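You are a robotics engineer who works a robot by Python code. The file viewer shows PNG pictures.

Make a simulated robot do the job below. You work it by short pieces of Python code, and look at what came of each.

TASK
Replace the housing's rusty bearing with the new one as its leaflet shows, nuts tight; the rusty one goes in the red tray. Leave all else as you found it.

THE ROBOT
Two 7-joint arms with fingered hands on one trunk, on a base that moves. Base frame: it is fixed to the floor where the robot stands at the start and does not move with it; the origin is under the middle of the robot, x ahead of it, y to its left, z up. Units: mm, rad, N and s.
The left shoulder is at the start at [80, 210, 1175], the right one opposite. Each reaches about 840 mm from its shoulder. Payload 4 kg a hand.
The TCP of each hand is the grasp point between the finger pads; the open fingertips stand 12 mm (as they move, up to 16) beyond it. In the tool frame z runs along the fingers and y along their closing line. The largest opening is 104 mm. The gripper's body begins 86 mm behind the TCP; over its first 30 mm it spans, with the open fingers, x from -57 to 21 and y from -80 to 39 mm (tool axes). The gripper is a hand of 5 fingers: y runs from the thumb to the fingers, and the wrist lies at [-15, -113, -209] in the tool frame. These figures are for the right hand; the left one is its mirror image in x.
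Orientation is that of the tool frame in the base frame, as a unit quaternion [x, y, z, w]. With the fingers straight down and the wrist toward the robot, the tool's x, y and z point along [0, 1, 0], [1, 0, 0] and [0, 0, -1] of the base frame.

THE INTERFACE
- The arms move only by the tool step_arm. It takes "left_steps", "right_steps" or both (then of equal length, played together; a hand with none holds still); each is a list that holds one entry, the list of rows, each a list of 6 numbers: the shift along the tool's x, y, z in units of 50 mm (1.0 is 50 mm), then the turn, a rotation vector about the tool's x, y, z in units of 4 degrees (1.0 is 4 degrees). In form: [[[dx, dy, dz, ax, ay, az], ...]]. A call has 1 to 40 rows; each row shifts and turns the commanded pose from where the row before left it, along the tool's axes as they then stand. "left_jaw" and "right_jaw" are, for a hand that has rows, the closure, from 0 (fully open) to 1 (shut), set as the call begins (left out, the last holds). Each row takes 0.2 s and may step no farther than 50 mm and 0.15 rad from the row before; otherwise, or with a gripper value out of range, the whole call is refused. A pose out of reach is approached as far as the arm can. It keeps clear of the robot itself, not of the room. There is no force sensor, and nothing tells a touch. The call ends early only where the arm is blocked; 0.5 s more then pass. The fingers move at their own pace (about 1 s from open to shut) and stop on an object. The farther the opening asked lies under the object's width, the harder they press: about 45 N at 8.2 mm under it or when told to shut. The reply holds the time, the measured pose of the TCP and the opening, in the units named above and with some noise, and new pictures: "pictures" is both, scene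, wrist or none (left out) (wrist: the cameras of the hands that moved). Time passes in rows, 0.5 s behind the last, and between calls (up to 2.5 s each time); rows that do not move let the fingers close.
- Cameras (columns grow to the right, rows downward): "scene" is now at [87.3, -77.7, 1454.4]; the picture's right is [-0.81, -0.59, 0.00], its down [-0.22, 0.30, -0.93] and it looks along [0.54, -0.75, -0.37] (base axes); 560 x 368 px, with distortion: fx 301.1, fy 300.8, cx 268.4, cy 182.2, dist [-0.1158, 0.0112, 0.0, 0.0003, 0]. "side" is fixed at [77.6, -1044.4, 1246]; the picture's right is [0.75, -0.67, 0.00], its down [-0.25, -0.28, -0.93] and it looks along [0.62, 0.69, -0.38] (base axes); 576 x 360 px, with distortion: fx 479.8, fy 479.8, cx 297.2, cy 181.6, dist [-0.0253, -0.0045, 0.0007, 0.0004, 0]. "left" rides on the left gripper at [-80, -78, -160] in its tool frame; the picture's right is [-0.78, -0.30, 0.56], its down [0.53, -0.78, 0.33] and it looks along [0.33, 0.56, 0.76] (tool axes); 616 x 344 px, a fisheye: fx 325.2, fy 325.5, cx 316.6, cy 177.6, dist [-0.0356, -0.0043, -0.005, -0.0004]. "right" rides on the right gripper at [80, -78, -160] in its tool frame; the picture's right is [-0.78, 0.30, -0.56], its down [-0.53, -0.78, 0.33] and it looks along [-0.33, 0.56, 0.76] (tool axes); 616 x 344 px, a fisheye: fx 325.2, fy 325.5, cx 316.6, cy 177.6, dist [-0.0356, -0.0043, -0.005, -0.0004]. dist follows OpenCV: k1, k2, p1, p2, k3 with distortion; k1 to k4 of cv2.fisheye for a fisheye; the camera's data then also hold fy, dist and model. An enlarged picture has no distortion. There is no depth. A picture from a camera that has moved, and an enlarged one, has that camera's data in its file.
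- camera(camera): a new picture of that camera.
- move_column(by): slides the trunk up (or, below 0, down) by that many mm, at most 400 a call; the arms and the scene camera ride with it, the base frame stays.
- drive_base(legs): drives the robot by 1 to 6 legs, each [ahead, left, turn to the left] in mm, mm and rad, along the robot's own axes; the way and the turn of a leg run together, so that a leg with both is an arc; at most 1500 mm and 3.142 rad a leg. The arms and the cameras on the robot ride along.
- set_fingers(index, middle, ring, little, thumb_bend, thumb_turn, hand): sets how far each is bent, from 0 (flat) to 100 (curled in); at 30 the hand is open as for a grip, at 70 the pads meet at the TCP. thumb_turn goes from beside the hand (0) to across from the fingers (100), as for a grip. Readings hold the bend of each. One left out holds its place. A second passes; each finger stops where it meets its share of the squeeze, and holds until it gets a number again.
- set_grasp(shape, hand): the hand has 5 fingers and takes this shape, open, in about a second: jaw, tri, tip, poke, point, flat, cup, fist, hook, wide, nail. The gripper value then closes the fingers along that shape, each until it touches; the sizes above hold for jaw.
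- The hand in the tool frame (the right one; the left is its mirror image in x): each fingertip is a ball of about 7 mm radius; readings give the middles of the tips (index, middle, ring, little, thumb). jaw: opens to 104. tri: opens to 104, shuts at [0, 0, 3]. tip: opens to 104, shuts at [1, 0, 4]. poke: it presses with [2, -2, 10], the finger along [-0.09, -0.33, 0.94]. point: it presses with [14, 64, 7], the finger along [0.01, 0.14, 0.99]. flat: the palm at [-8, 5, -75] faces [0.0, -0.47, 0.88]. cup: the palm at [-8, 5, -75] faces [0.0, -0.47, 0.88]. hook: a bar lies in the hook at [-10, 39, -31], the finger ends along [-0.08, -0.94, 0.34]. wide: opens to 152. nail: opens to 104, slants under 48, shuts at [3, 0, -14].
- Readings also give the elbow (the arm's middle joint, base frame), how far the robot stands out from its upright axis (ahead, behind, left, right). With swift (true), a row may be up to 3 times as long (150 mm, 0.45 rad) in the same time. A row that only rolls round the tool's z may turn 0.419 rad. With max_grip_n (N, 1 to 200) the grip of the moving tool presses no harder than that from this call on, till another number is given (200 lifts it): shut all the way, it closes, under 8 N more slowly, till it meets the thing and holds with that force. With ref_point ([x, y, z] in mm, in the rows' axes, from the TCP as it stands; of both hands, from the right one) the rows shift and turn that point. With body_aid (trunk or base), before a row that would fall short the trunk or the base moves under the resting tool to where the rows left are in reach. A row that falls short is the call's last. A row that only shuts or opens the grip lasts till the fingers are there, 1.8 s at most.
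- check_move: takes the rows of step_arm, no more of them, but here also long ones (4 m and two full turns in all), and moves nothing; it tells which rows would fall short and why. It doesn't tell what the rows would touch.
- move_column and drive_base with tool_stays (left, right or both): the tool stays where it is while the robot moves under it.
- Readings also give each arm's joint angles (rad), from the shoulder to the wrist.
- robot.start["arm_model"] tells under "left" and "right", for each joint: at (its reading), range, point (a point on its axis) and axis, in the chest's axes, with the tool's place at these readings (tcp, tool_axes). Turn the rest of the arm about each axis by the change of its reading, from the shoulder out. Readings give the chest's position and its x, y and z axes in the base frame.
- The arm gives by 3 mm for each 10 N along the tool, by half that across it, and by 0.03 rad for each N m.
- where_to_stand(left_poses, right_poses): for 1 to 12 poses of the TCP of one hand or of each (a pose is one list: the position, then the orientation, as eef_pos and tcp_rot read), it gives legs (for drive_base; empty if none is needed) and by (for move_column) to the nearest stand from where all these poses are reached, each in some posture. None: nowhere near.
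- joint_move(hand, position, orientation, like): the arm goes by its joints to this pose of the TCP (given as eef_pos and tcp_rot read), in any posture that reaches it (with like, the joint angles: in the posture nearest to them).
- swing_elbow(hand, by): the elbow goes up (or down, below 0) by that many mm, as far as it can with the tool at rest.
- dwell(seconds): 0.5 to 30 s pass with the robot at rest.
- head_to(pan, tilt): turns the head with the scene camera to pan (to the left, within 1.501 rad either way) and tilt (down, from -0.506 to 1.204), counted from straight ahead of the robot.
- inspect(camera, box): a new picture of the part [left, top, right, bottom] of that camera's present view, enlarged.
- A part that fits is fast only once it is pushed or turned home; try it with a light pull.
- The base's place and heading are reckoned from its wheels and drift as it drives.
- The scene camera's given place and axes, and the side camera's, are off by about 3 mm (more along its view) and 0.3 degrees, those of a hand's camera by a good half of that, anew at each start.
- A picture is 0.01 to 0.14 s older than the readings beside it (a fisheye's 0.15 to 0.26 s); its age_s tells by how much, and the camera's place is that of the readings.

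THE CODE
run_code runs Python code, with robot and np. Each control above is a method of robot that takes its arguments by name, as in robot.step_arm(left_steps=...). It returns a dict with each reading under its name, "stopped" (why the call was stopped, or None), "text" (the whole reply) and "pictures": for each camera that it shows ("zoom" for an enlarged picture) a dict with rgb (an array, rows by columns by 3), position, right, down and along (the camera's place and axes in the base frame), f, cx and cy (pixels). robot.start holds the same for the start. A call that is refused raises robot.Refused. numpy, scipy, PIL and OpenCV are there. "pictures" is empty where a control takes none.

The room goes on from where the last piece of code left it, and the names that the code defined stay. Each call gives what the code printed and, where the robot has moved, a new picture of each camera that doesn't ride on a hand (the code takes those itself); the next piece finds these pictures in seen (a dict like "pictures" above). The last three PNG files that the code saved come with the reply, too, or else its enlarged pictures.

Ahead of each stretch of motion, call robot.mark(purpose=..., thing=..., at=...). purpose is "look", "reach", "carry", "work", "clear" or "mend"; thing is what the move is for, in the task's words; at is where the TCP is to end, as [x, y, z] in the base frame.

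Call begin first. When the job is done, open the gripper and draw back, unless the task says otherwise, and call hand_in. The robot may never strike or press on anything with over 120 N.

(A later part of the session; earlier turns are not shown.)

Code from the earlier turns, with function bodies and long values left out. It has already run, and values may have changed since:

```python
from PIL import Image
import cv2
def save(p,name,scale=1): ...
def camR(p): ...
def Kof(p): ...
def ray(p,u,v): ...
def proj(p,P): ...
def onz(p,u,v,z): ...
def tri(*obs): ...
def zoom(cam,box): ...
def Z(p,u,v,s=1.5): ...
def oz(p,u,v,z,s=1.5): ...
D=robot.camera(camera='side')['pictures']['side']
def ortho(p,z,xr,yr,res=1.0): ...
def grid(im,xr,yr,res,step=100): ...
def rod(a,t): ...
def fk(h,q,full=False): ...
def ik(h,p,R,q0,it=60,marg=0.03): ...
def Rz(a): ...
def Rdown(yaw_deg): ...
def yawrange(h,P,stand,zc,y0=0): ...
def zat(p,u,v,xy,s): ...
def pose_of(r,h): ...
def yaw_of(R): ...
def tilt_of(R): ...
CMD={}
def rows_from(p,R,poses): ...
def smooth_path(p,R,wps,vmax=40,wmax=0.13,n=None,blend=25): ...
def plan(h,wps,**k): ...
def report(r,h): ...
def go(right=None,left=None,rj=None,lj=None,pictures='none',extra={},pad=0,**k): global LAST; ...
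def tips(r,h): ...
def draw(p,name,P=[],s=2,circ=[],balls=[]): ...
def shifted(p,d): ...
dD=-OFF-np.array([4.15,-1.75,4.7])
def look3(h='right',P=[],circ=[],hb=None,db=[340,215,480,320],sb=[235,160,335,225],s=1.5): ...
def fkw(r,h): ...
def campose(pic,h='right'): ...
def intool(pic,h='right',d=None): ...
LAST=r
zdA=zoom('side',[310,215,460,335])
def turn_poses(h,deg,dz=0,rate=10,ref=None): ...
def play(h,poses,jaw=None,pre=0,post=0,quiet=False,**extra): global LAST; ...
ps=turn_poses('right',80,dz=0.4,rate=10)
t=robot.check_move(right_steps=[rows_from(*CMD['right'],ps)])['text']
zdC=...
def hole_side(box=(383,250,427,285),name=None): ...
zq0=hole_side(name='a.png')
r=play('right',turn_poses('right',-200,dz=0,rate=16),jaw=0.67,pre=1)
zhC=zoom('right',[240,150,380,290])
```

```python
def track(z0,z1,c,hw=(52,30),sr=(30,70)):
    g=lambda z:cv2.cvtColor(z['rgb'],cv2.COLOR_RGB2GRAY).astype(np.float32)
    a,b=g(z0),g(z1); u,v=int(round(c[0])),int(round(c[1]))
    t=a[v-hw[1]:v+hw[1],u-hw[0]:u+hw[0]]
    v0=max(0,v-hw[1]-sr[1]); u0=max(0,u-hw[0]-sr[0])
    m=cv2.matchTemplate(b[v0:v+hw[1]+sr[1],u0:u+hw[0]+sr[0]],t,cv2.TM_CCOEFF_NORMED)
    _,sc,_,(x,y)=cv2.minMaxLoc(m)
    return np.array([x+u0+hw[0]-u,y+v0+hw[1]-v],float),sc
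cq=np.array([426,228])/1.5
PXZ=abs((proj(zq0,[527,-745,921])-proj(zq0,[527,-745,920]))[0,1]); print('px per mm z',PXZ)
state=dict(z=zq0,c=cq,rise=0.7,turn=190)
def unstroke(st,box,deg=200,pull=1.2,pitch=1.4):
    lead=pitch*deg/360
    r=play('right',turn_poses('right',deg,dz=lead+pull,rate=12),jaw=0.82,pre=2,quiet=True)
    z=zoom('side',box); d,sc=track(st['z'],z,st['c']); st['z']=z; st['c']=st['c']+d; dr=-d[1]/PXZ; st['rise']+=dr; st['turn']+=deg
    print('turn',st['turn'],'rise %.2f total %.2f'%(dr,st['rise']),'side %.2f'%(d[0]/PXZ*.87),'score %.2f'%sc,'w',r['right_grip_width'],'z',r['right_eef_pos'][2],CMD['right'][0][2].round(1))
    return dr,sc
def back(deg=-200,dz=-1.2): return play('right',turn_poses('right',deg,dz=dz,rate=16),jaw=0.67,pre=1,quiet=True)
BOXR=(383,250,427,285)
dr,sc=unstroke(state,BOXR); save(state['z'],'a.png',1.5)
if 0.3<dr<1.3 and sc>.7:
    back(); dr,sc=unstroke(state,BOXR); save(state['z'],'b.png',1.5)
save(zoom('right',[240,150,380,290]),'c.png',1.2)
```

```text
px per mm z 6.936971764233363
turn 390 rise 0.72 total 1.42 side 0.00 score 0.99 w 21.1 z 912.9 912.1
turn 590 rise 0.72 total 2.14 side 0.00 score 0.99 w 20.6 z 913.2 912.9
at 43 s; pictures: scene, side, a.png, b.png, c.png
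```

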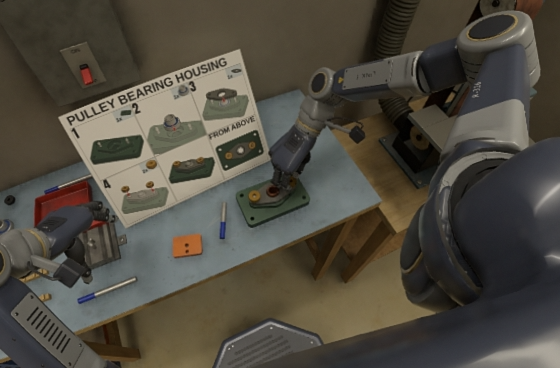

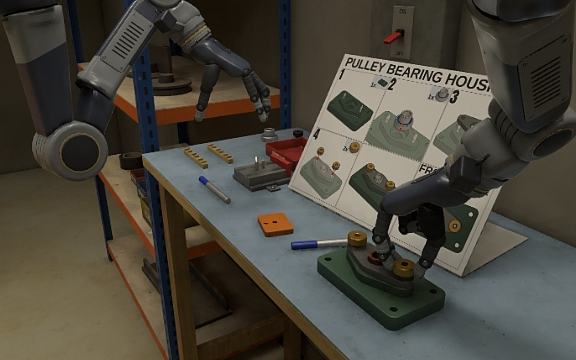

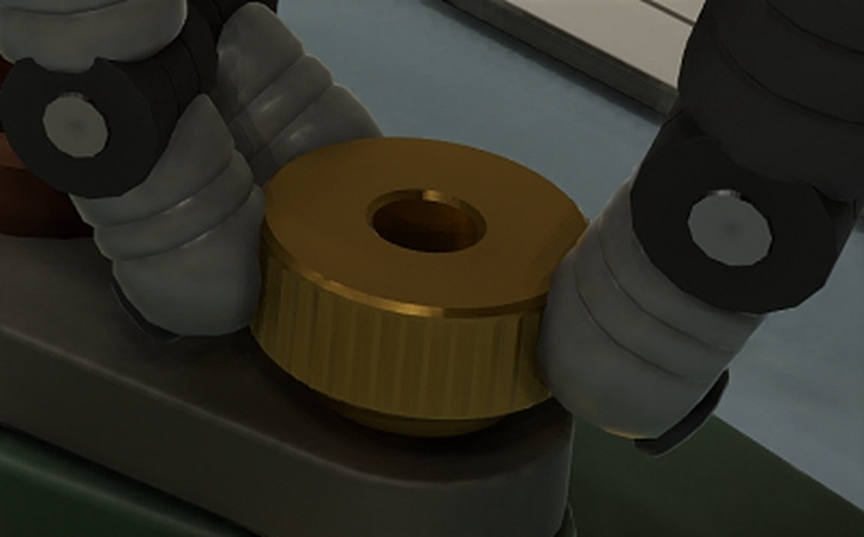

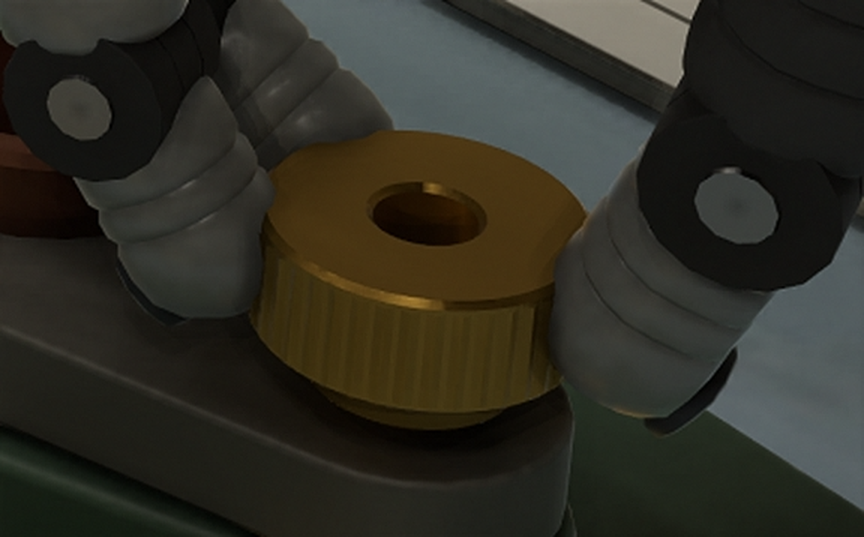

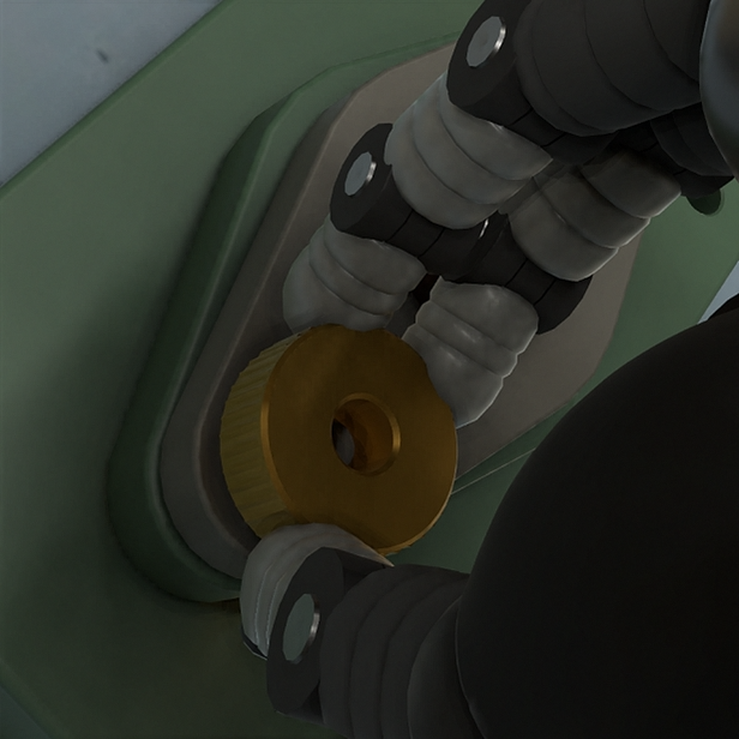

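```python
ims=[]
for i in range(4):
    back(dz=-1.35); dr,sc=unstroke(state,BOXR,pitch=1.3); ims.append(state['z']['rgb'])
    if not(0.45<dr<1.05 and sc>.7): break
def tile(ims,name,cols=2):
    ims=list(ims); 
    while len(ims)%cols: ims.append(np.zeros_like(ims[0]))
    Image.fromarray(np.vstack([np.hstack(ims[i:i+cols]) for i in range(0,len(ims),cols)])).save(name)
tile(ims,'a.png')
save(zoom('right',[240,150,380,290]),'c.png',1.2)
```

```text
turn 790 rise -0.14 total 2.00 side -1.25 score 0.98 w 20.2 z 914.3 913.4
at 53 s; pictures: scene, side, a.png, c.png
```

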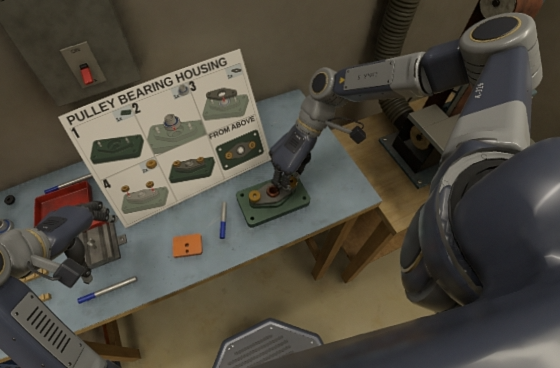

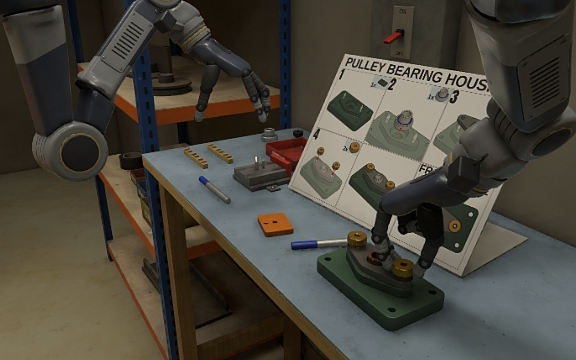

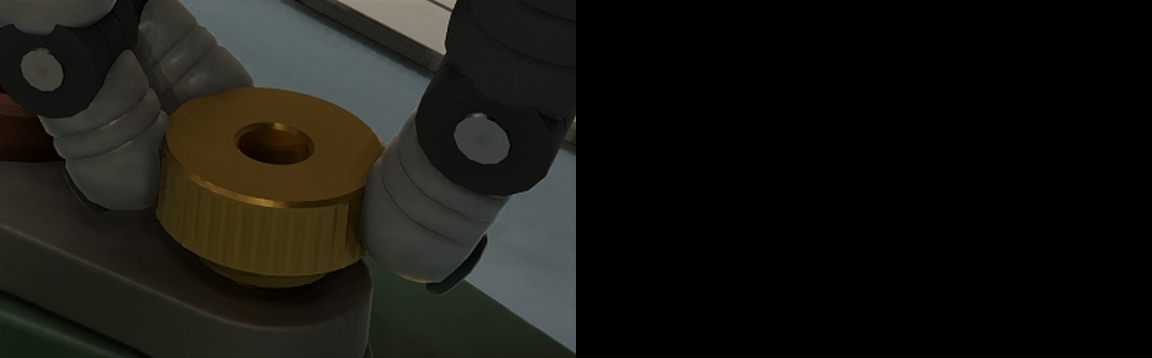

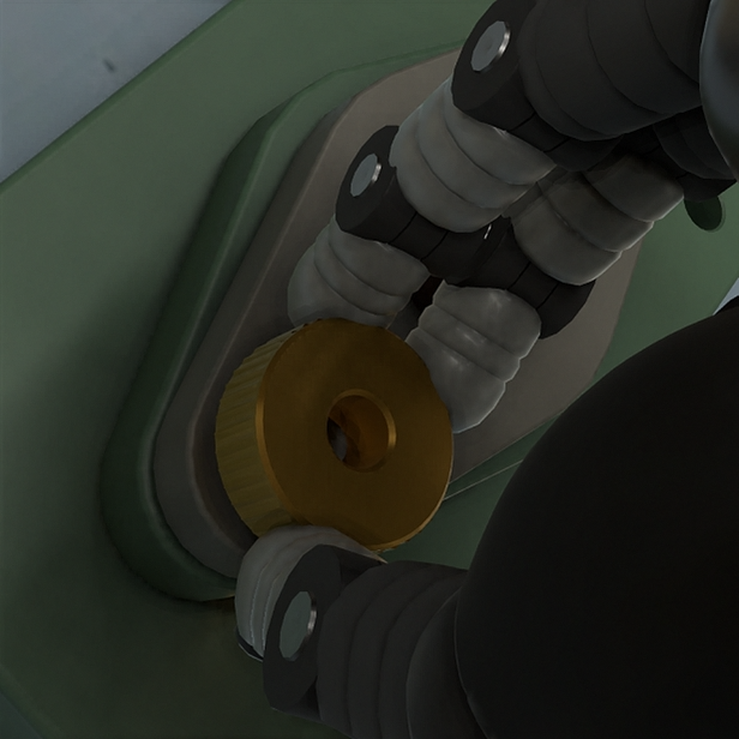

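```python
def subtrack(z0,z1,c,hw=(16,10),sr=(30,30)):
    g=lambda z:cv2.cvtColor(z['rgb'],cv2.COLOR_RGB2GRAY).astype(np.float32)
    a,b=g(z0),g(z1); u,v=int(round(c[0])),int(round(c[1]))
    t=a[v-hw[1]:v+hw[1],u-hw[0]:u+hw[0]]
    v0=max(0,v-hw[1]-sr[1]); u0=max(0,u-hw[0]-sr[0])
    m=cv2.matchTemplate(b[v0:v+hw[1]+sr[1],u0:u+hw[0]+sr[0]],t,cv2.TM_CCOEFF_NORMED)
    _,sc,_,(x,y)=cv2.minMaxLoc(m); dx=dy=0
    if 0<x<m.shape[1]-1: dx=.5*(m[y,x-1]-m[y,x+1])/(m[y,x-1]-2*m[y,x]+m[y,x+1])
    if 0<y<m.shape[0]-1: dy=.5*(m[y-1,x]-m[y+1,x])/(m[y-1,x]-2*m[y,x]+m[y+1,x])
    return np.array([x+dx+u0+hw[0]-u,y+dy+v0+hw[1]-v],float),sc
HOLES_px=np.array([(234,261),(625,559),(861,454)])/2-.25
def housing_shift(z=None,verbose=True):
    z=z or zoom('side',[310,215,460,335]); A=[];B=[]
    for c in HOLES_px:
        d,sc=subtrack(zdA,z,c)
        if sc>.8: A.append(onz(zdA,*c,880.6)[:2]); B.append(onz(z,*(c+d),880.6)[:2])
    A=np.array(A);B=np.array(B)
    if len(A)<2: return None
    a=A-A.mean(0); b=B-B.mean(0); th=np.arctan2((a[:,0]*b[:,1]-a[:,1]*b[:,0]).sum(),(a*b).sum()); R2=Rz(th)[:2,:2]
    f=lambda P:R2@(np.array(P)-A.mean(0))+B.mean(0)-np.array(P)
    out=dict(th=np.degrees(th),R=f([526.6,-745.3]),L=f([542.3,-652.2]),C=f([534.5,-698.8]),n=len(A),z=z)
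    if verbose: print('housing turn %.2f'%out['th'],'shift at R',out['R'],'L',out['L'],'n',len(A))
    return out
hs=housing_shift(); save(hs['z'],'a.png',2)
print(campose(zoom('right',[240,150,380,290]))[0],CMD['right'][0],LAST['right_eef_pos'],LAST['right_fingertips'])
```

```text
housing turn -1.00 shift at R [-2.09  0.11] L [-0.47 -0.18] n 3
[ 534.41 -747.83  913.9 ] [ 535.67 -750.38  913.43] [535.0, -748.9, 914.3] [[8.3, 18.5, 4.5], [-9.0, 15.9, 3.2], [-25.0, -3.2, -65.3], [-37.4, -5.7, -71.1], [-0.8, -17.7, 3.1]]
at 53 s; pictures: a.png
```

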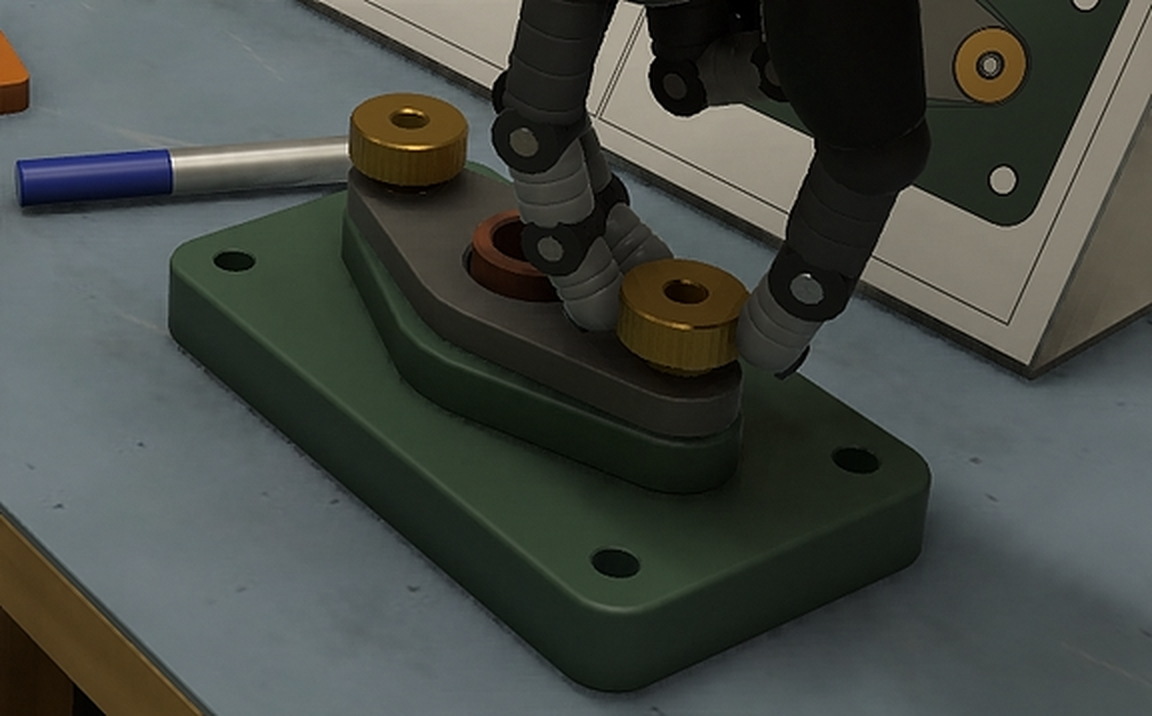

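```python
def nut_rise(z,c,base,hs,key):
    xy=np.array(base)+hs[key]; o,d=ray(z,*c); t=np.dot(xy-o[:2],d[:2])/np.dot(d[:2],d[:2]); P=o+t*d
    return P[2]-920.0, np.cross(d[:2]/np.linalg.norm(d[:2]),P[:2]-xy)
BASE={'R':[526.75,-745.55],'L':[542.3,-652.2]}
print(nut_rise(zq0,cq,BASE['R'],dict(R=np.zeros(2)),'R'),nut_rise(state['z'],state['c'],BASE['R'],hs,'R'))
state['rise']=nut_rise(state['z'],state['c'],BASE['R'],hs,'R')[0]
def unstroke(st,box,key,deg=200,pull=1.2,pitch=1.3):
    global hs
    lead=pitch*deg/360
    r=play('right',turn_poses('right',deg,dz=lead+pull,rate=12),jaw=0.82,pre=2,quiet=True)
    z=zoom('side',box); d,sc=subtrack(st['z'],z,st['c'],(52,30),(40,70)); st['z']=z; st['c']=st['c']+d; st['turn']+=deg
    hs=housing_shift(verbose=False) or hs
    ri,lat=nut_rise(z,st['c'],BASE[key],hs,key); dr=ri-st['rise']; st['rise']=ri
    print('turn',st['turn'],'rise %.2f total %.2f lat %.2f'%(dr,ri,lat),'score %.2f'%sc,'w',r['right_grip_width'],'z',r['right_eef_pos'][2],CMD['right'][0][2].round(1),'housing %.2f'%hs['th'],hs[key])
    return dr,sc
ims=[]
for i in range(4):
    back(dz=-1.35); dr,sc=unstroke(state,BOXR,'R'); ims.append(state['z']['rgb'])
    if not(0.4<dr<1.05 and sc>.7): break
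tile(ims,'a.png')
save(zoom('right',[240,150,380,290]),'c.png',1.2)
```

```text
(np.float64(0.24523954053290709), array(-0.15)) (np.float64(2.347742748018618), array(-0.1))
turn 990 rise 0.68 total 3.02 lat -0.07 score 0.99 w 20.8 z 913.8 914.0 housing -0.99 [-2.08  0.11]
turn 1190 rise 0.69 total 3.71 lat -0.05 score 0.99 w 19.8 z 913.8 914.6 housing -0.99 [-2.08  0.11]
turn 1390 rise 0.68 total 4.39 lat -0.05 score 0.99 w 21.4 z 914.1 915.1 housing -0.99 [-2.08  0.12]
turn 1590 rise 0.69 total 5.08 lat -0.04 score 0.99 w 21.0 z 913.1 915.7 housing -1.00 [-2.09  0.11]
at 91 s; pictures: scene, side, a.png, c.png
```

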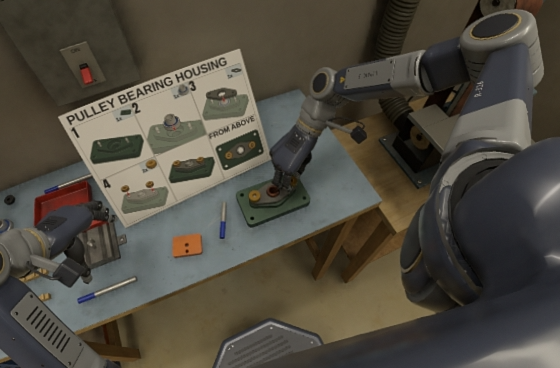

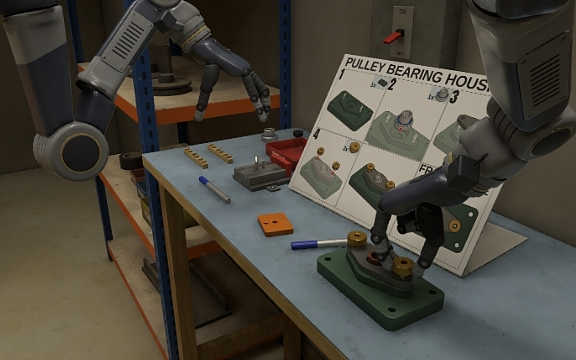

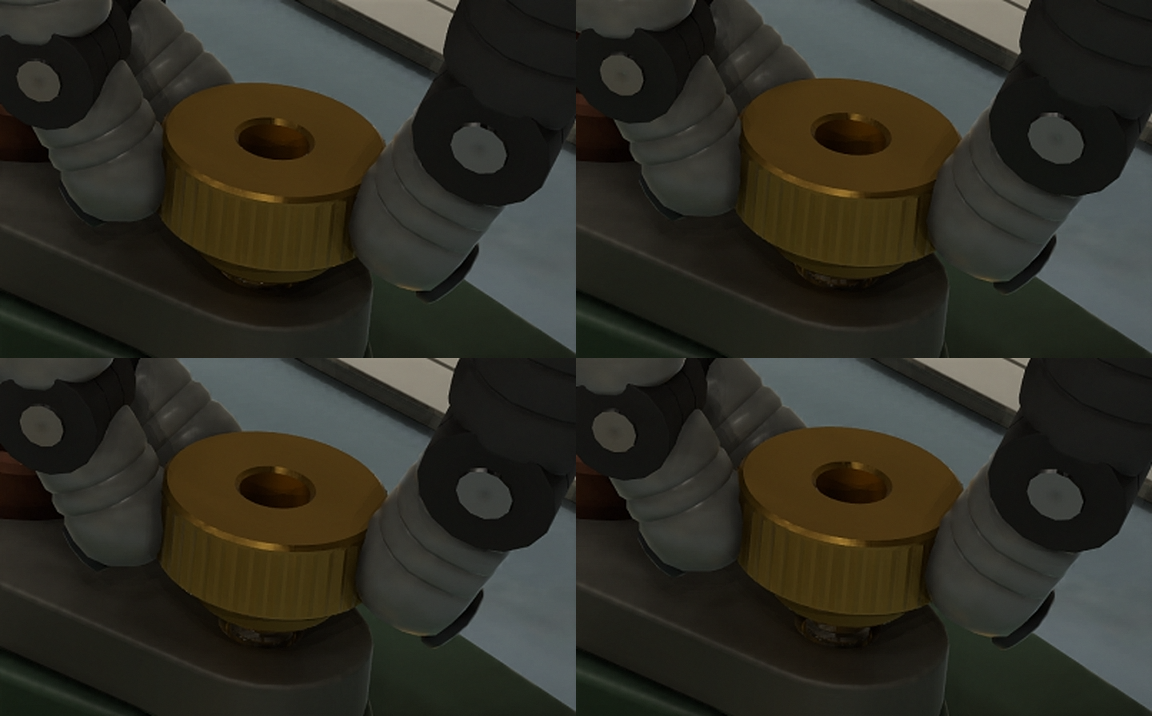

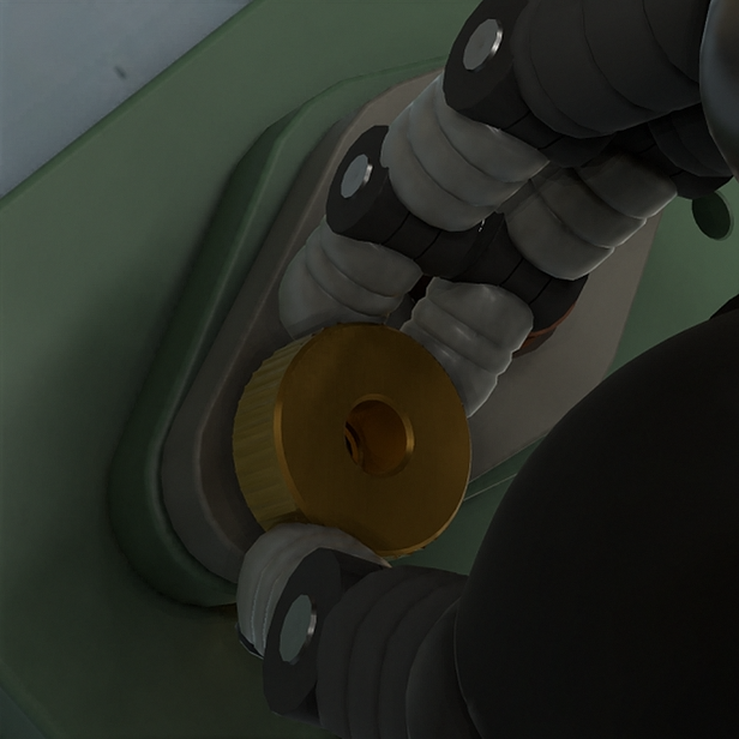

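```python
def knuckle(z,guess):
    g=cv2.GaussianBlur(z['rgb'].astype(np.float32),(0,0),2); m=((g.min(2)>48)&(g.max(2)-g.min(2)<14)).astype(np.uint8)
    n,lab,st,cen=cv2.connectedComponentsWithStats(m); best=None
    for i in range(1,n):
        if 1200<st[i,4]<3200 and 38<st[i,2]<68 and 38<st[i,3]<68 and np.linalg.norm(cen[i]-guess)<50: best=cen[i]
    return best
print(knuckle(state['z'],state['c']+[205,8])-state['c'])
def zfix(st,want=3):
    k=knuckle(st['z'],st['c']+[205,8])
    if k is None: return -0.8
    off=(k-st['c'])[1]; print('   knuckle off',(k-st['c']).round(1)); return float(np.clip(-0.9+0.6*(off-want)/PXZ,-2,0.6))
ims=[]
for i in range(4):
    back(dz=zfix(state)); dr,sc=unstroke(state,BOXR,'R'); ims.append(state['z']['rgb'])
    if not(0.45<dr<0.95 and sc>.7): break
tile(ims,'a.png')
save(zoom('right',[240,150,380,290]),'c.png',1.2)
```

```text
[203.1   13.41]
   knuckle off [203.1  13.4]
turn 1790 rise 0.66 total 5.75 lat -0.02 score 0.98 w 19.6 z 916.1 917.6 housing -1.00 [-2.1   0.11]
   knuckle off [209.2  -6.9]
turn 1990 rise 0.01 total 5.76 lat 0.65 score 0.76 w 20.9 z 918.8 917.8 housing -1.00 [-2.12  0.13]
at 110 s; pictures: scene, side, a.png, c.png
```

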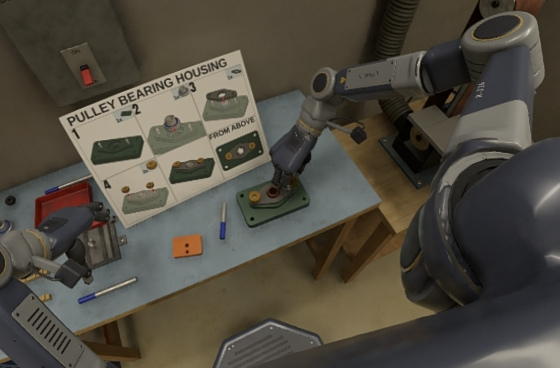

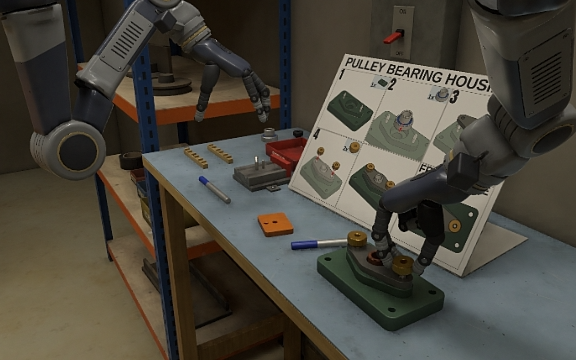

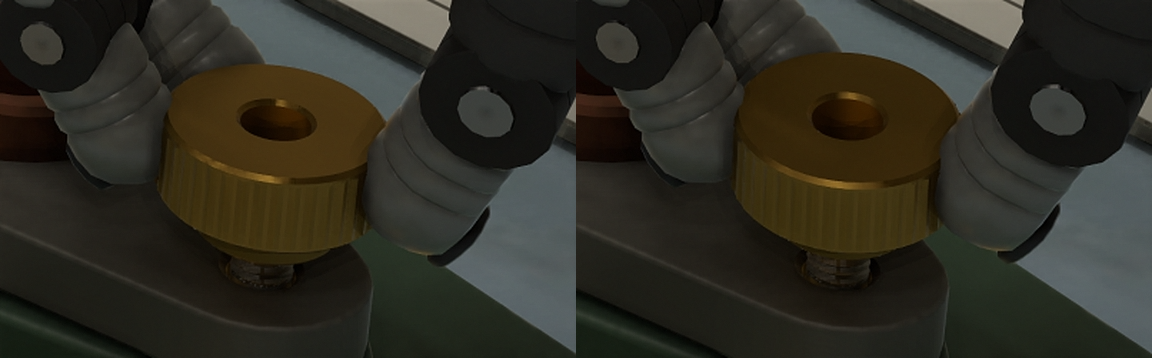

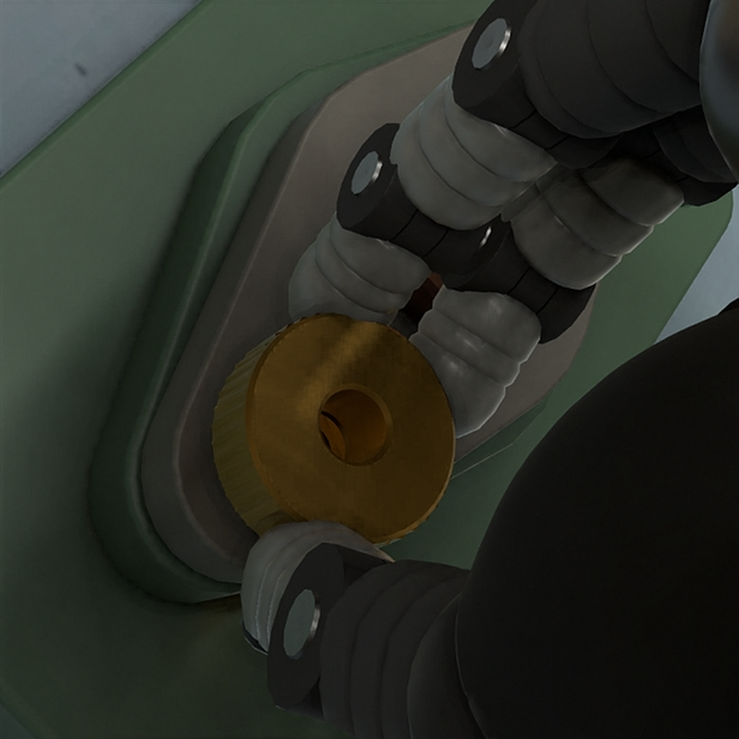

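```python
robot.mark(purpose='carry',thing='the right nut',at=[560,-865,865])
p,R=CMD['right']; pOffR=p.copy()
r=go(right=[(p+[0,0,18],R)],n=4)
z=zoom('side',[375,225,447,295]); save(z,'a.png',2); zlift=z
hs=housing_shift()
print(proj(D,np.array([[560,-865,857],[495,-855,857]])+[-8,2,0]))
save(zoom('right',[240,150,380,290]),'c.png',1.2)
```

```text
right pos [ 530.3 -746.3  935.8] yaw 99.9 tilt [-0.14  0.33] | err [-5.37  4.08 -0.  ] [ 0.33  0.14 -0.13] w 20.7 elb [334.7, -930.1, 1331.4] t 112.4 
housing turn -1.14 shift at R [-2.36  0.07] L [-0.51 -0.26] n 3
[[493.85 342.56]
 [456.8  364.84]]
at 112 s; pictures: scene, side, a.png, c.png
```

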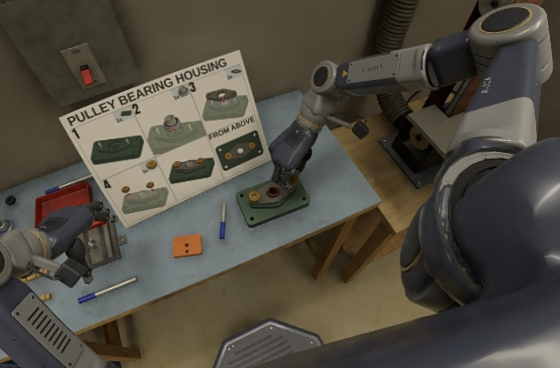

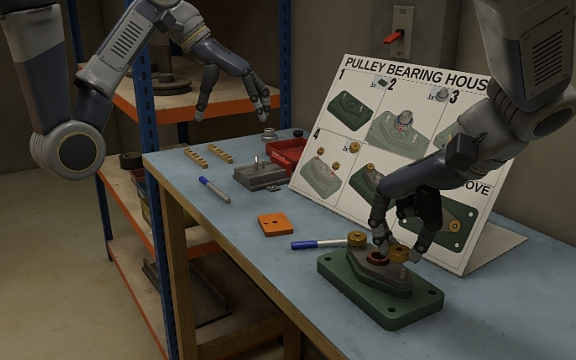

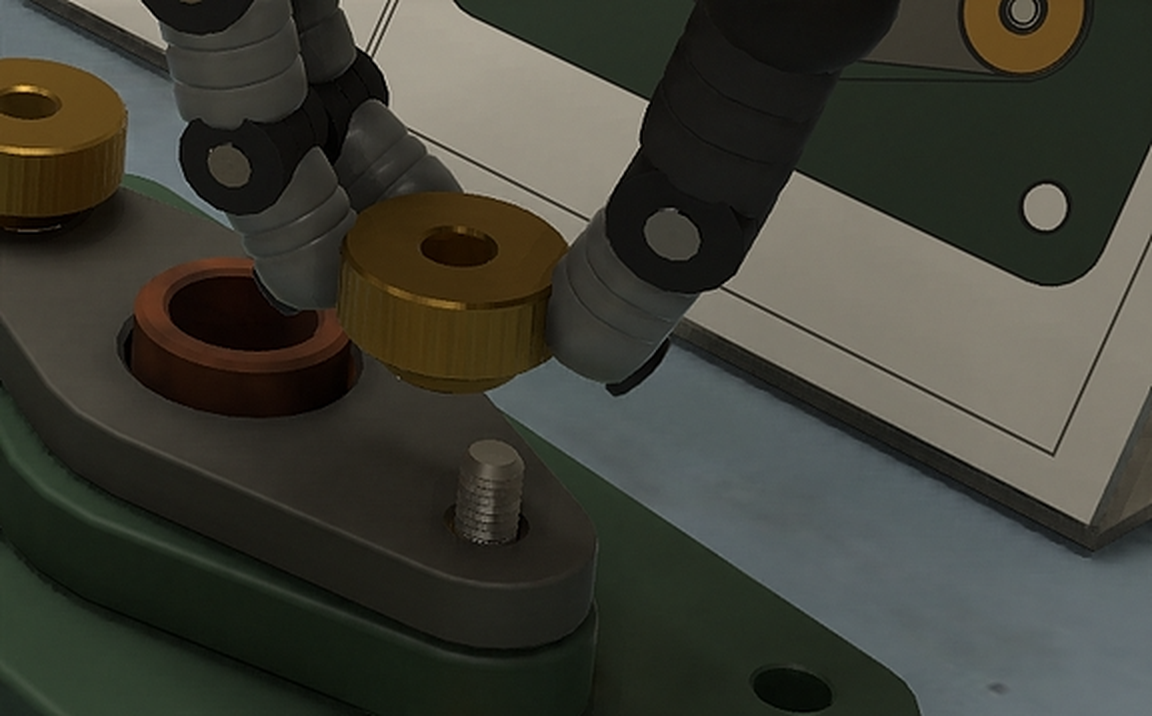

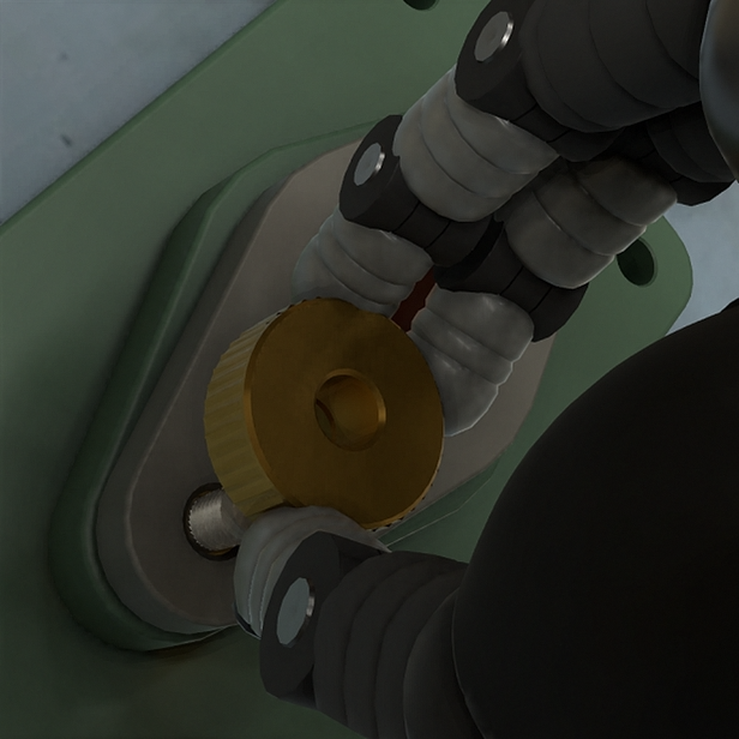

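```python
import re,json
def aim(h,r=None,n=4):
    r=r or LAST; ft=np.array(r[h+'_fingertips']); R=CMD[h][1]; out=[]
    for k in range(n):
        d=np.ones(3)*(k/n-0.5+0.5/n)
        t=robot.check_move(**{h+'_steps':[[list(map(float,R.T@d/50))+[0.,0.,0.]]]})['text']
        P=np.array(json.loads(re.search(r'\(base frame\): (\[\[.*?\]\])',t).group(1)))
        out.append(P-d-ft@R.T)
    return np.mean(out,0)
a=aim('right'); print(a,a.mean(0),CMD['right'][0],LAST['right_eef_pos'],campose(zoom('right',[240,150,380,290]))[0])
print(LAST['text'])
```

```text
[[ 530.21 -745.8   936.55]
 [ 530.04 -745.78  935.95]
 [ 529.84 -746.18  935.95]
 [ 529.79 -745.98  934.85]
 [ 529.64 -745.69  935.15]] [ 529.9  -745.89  935.69] [ 535.67 -750.38  935.8 ] [530.3, -746.3, 935.8] [ 530.05 -745.03  936.51]
clock: 112.4
left_eef_pos: [558.7, -328.2, 1023.6]
left_tcp_rot: [0.906, 0.424, 0.001, -0.001]
left_grip_width: 103.7
left_shape: jaw
left_bend: [30.0, 30.0, 30.0, 30.0, 30.0, 97.0]
left_fingertips: [[-6.2, 58.1, 3.0], [11.2, 59.1, 3.8], [27.6, 60.1, -0.5], [43.2, 57.3, -18.7], [-0.3, -59.1, 2.2]]
left_joint angles: [-0.356, 0.182, 0.552, 2.199, 0.349, -1.848, -0.588]
left_elbow: [282.3, -276.7, 1007.6]
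right_eef_pos: [530.3, -746.3, 935.8]
right_tcp_rot: [-0.086, 0.996, 0.003, -0.001]
right_grip_width: 20.7
right_shape: tri
right_bend: [60.0, 64.0, 100.0, 100.0, 63.0, 100.0]
right_fingertips: [[8.6, 20.1, 4.8], [-8.7, 15.0, 4.2], [-24.9, -3.7, -65.8], [-36.9, -5.0, -70.9], [1.2, -16.1, 1.4]]
right_joint angles: [0.902, 1.602, -2.239, 1.36, -0.588, 1.033, 1.192]
right_elbow: [334.7, -930.1, 1331.4]
right joints allow a turn about the tool's z of: [0.873, -4.887]
trunk travel left (down, up): [-680.0, 160.0]
robot x, y, heading: [146.5, -446.2, -0.131]
stands out: [515.0, 270.0, 292.0, 526.0]
chest position: [148.2, -447.3, 1306.2]
chest axes: [[0.9909, -0.1344, -0.0022], [0.1344, 0.9909, 0.0008], [0.0021, -0.0011, 1.0]]
head pan, tilt: [-0.452, 1.002]
at 112 s; pictures: scene, side, 128_zoom.png
```

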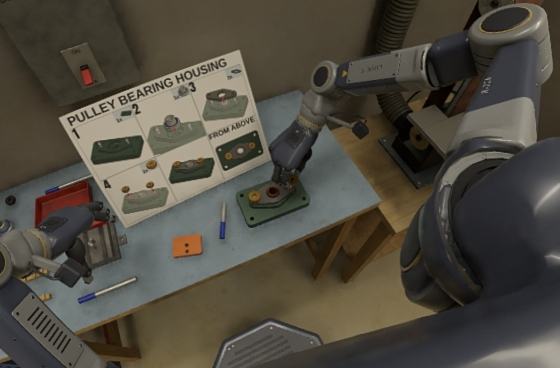

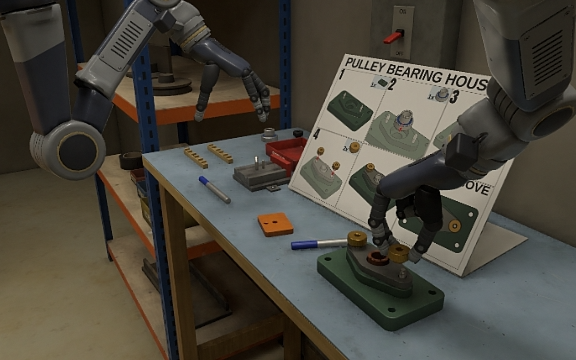

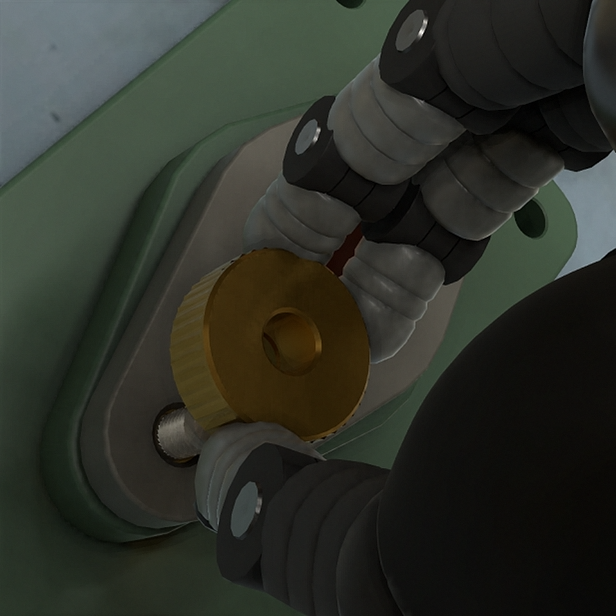

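```python
print('left aim',aim('left').mean(0))
def sync(h,rot=False):
    a=aim(h,n=3).mean(0); d=a-CMD[h][0]; CMD[h]=(a,CMD[h][1]); return d
print(sync('right'))
p,R=CMD['right']
# nut bottom now, from the side camera
zl=shifted(zlift,dD); o,d=ray(zl,459/2-.25,245/2-.25); xy=p[:2]+(R@[2.8,2.5,0])[:2]; t=np.dot(xy-o[:2],d[:2])/np.dot(d[:2],d[:2]); print('nut top',o+t*d,'xy',xy)
ZB=849.8
spot1=np.array([575,-850.])
robot.mark(purpose='carry',thing='the right nut',at=[575,-850,866])
r=go(right=[(np.r_[p[:2]+[8,-35],p[2]+2],R),(np.r_[spot1,915],R),(np.r_[spot1,872],R)],vmax=25,blend=25)
print(sync('right'))
z=zoom('side',[445,280,541,350]); save(z,'a.png',2); zset=z
save(zoom('right',[240,150,380,290]),'c.png',1.2)
```

```text
left aim [ 559.21 -327.91 1021.76]
[-5.74  4.51 -0.19]
nut top [ 526.51 -743.55  937.13] xy [ 526.74 -743.89]
right pos [ 574.8 -849.3  870.9] yaw 99.6 tilt [-0.03  0.34] | err [-0.2  0.7 -1.1] [ 0.34  0.03 -0.36] w 20.4 elb [360.8, -912.6, 1250.1] t 114.5 
[-0.36 -0.08 -0.24]
at 115 s; pictures: scene, side, a.png, c.png
```

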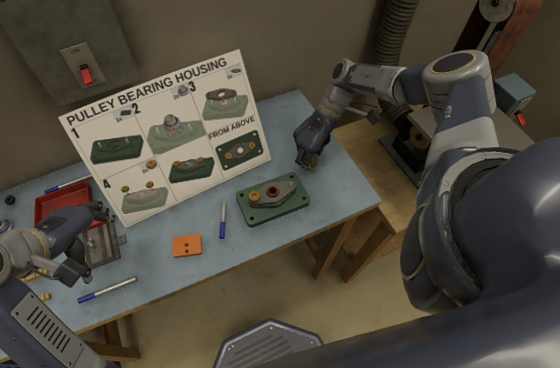

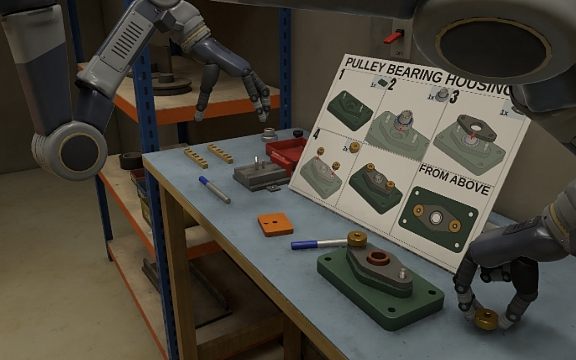

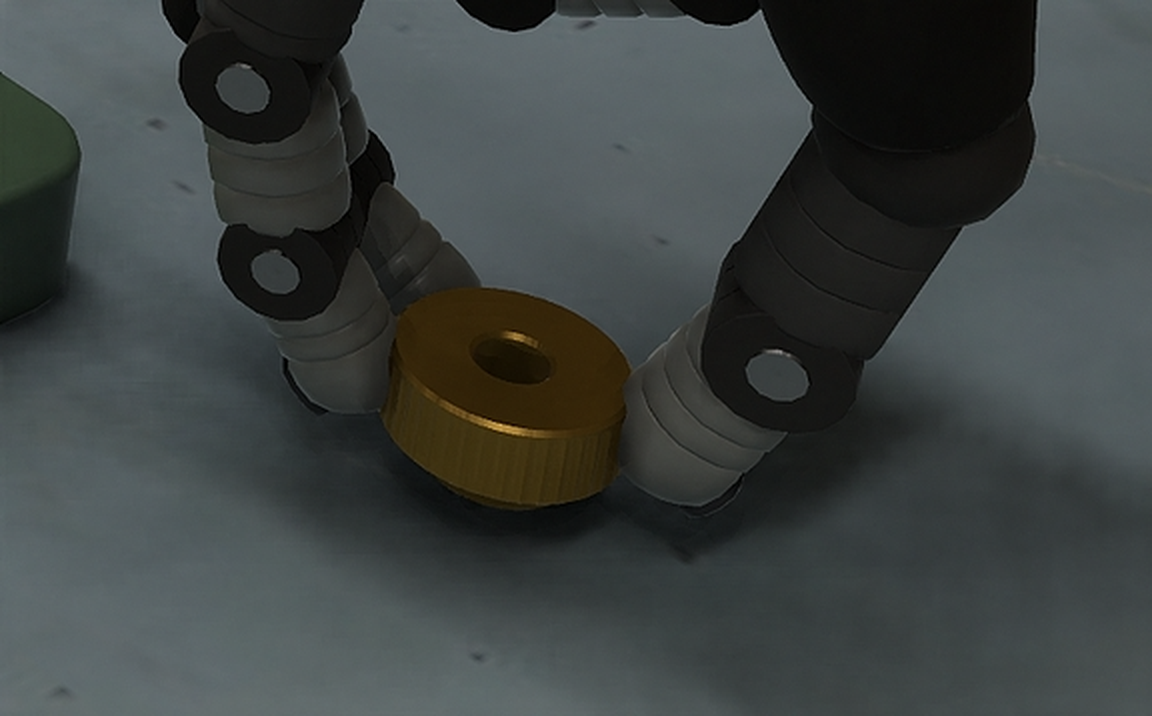

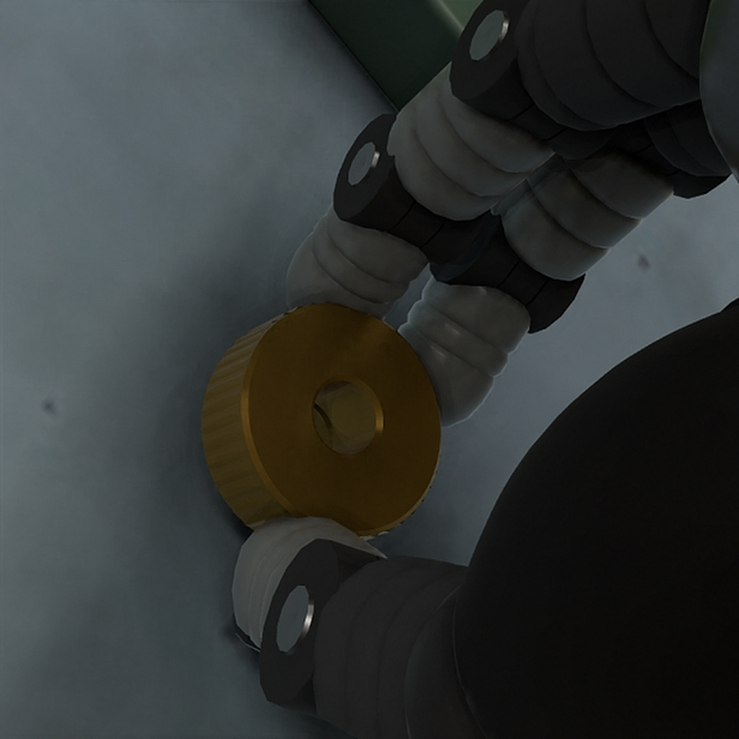

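```python
p,R=CMD['right']
r=go(right=[(p+[0,0,-8.2],R)],n=3)
z=zoom('side',[445,280,541,350]); save(z,'a.png',1.5)
pSet1=CMD['right'][0].copy(); print(sync('right'))
print(subtrack(zset,z,(256,178),(25,16),(40,50)), (proj(z,[560,-845,866])-proj(z,[560,-845,874])))
```

```text
right pos [ 575.  -850.4  863.4] yaw 99.8 tilt [-0.03  0.34] | err [ 0.36 -0.32 -0.16] [ 0.34  0.03 -0.24] w 21.7 elb [363.0, -908.1, 1243.9] t 115.6 
[-0.1   0.1  -0.27]
(array([-1.81, 23.12]), 0.9373325109481812) [[-4.95 27.27]]
at 116 s; pictures: scene, side, a.png
```

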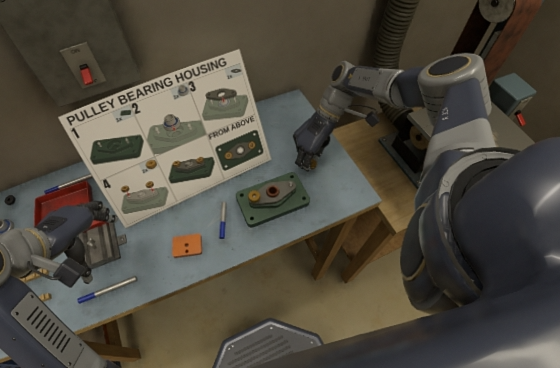

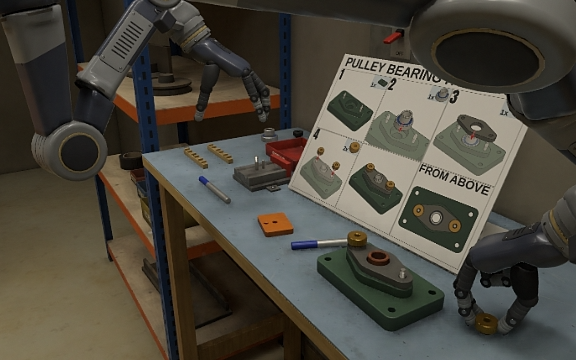

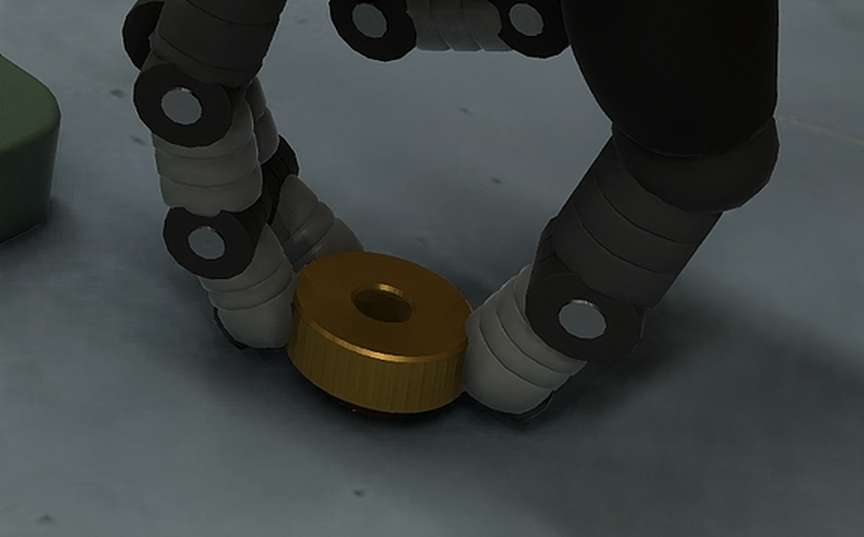

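```python
robot.mark(purpose='clear',thing='the right nut',at=[575,-850,900])
nL=np.array([549.6,-653.4,912.0])
p,R=CMD['right']
r=play('right',[(p+[0,0,3],R),(p+[0,0,18],R)],jaw=0.64,pre=2,quiet=True)
robot.mark(purpose='reach',thing='the left nut',at=[550,-653,911])
r=go(right=[(np.r_[p[:2]+[-3,15],945],Rdown(85)),(nL+[0,-10,45],Rdown(-25)),(nL+[0,0,22],Rdown(-40))],vmax=25,wmax=0.145,blend=30)
print(sync('right'))
zh=zoom('right',[200,130,400,330]); zt=intool(zh,d=np.array([-1.2,0.9,0]))
p,R=CMD['right']; c=R.T@(nL-p); print(c)
draw(zt,'a.png',[c],s=1.6,circ=[(c,13.4)],balls=np.array(LAST['right_fingertips'])[[0,1,4]])
z=zoom('side',[310,205,460,335]); draw(shifted(z,dD),'b.png',[nL],s=2,balls=tips(LAST,'right')[[0,1,4]])
save(zoom('side',[445,280,541,350]),'c.png',1)
```

```text
right pos [ 554.3 -707.5  954.6] yaw 3.4 tilt [-0.1   0.56] | err [  4.7 -54.1  20.6] [ 0.57 -0.12 43.4 ] w 36.0 elb [184.7, -711.2, 1010.6] t 122.4 
[ 14.93 -57.4   20.41]
[ 34.37 -48.33  42.41]
at 122 s; pictures: scene, side, a.png, b.png, c.png
```

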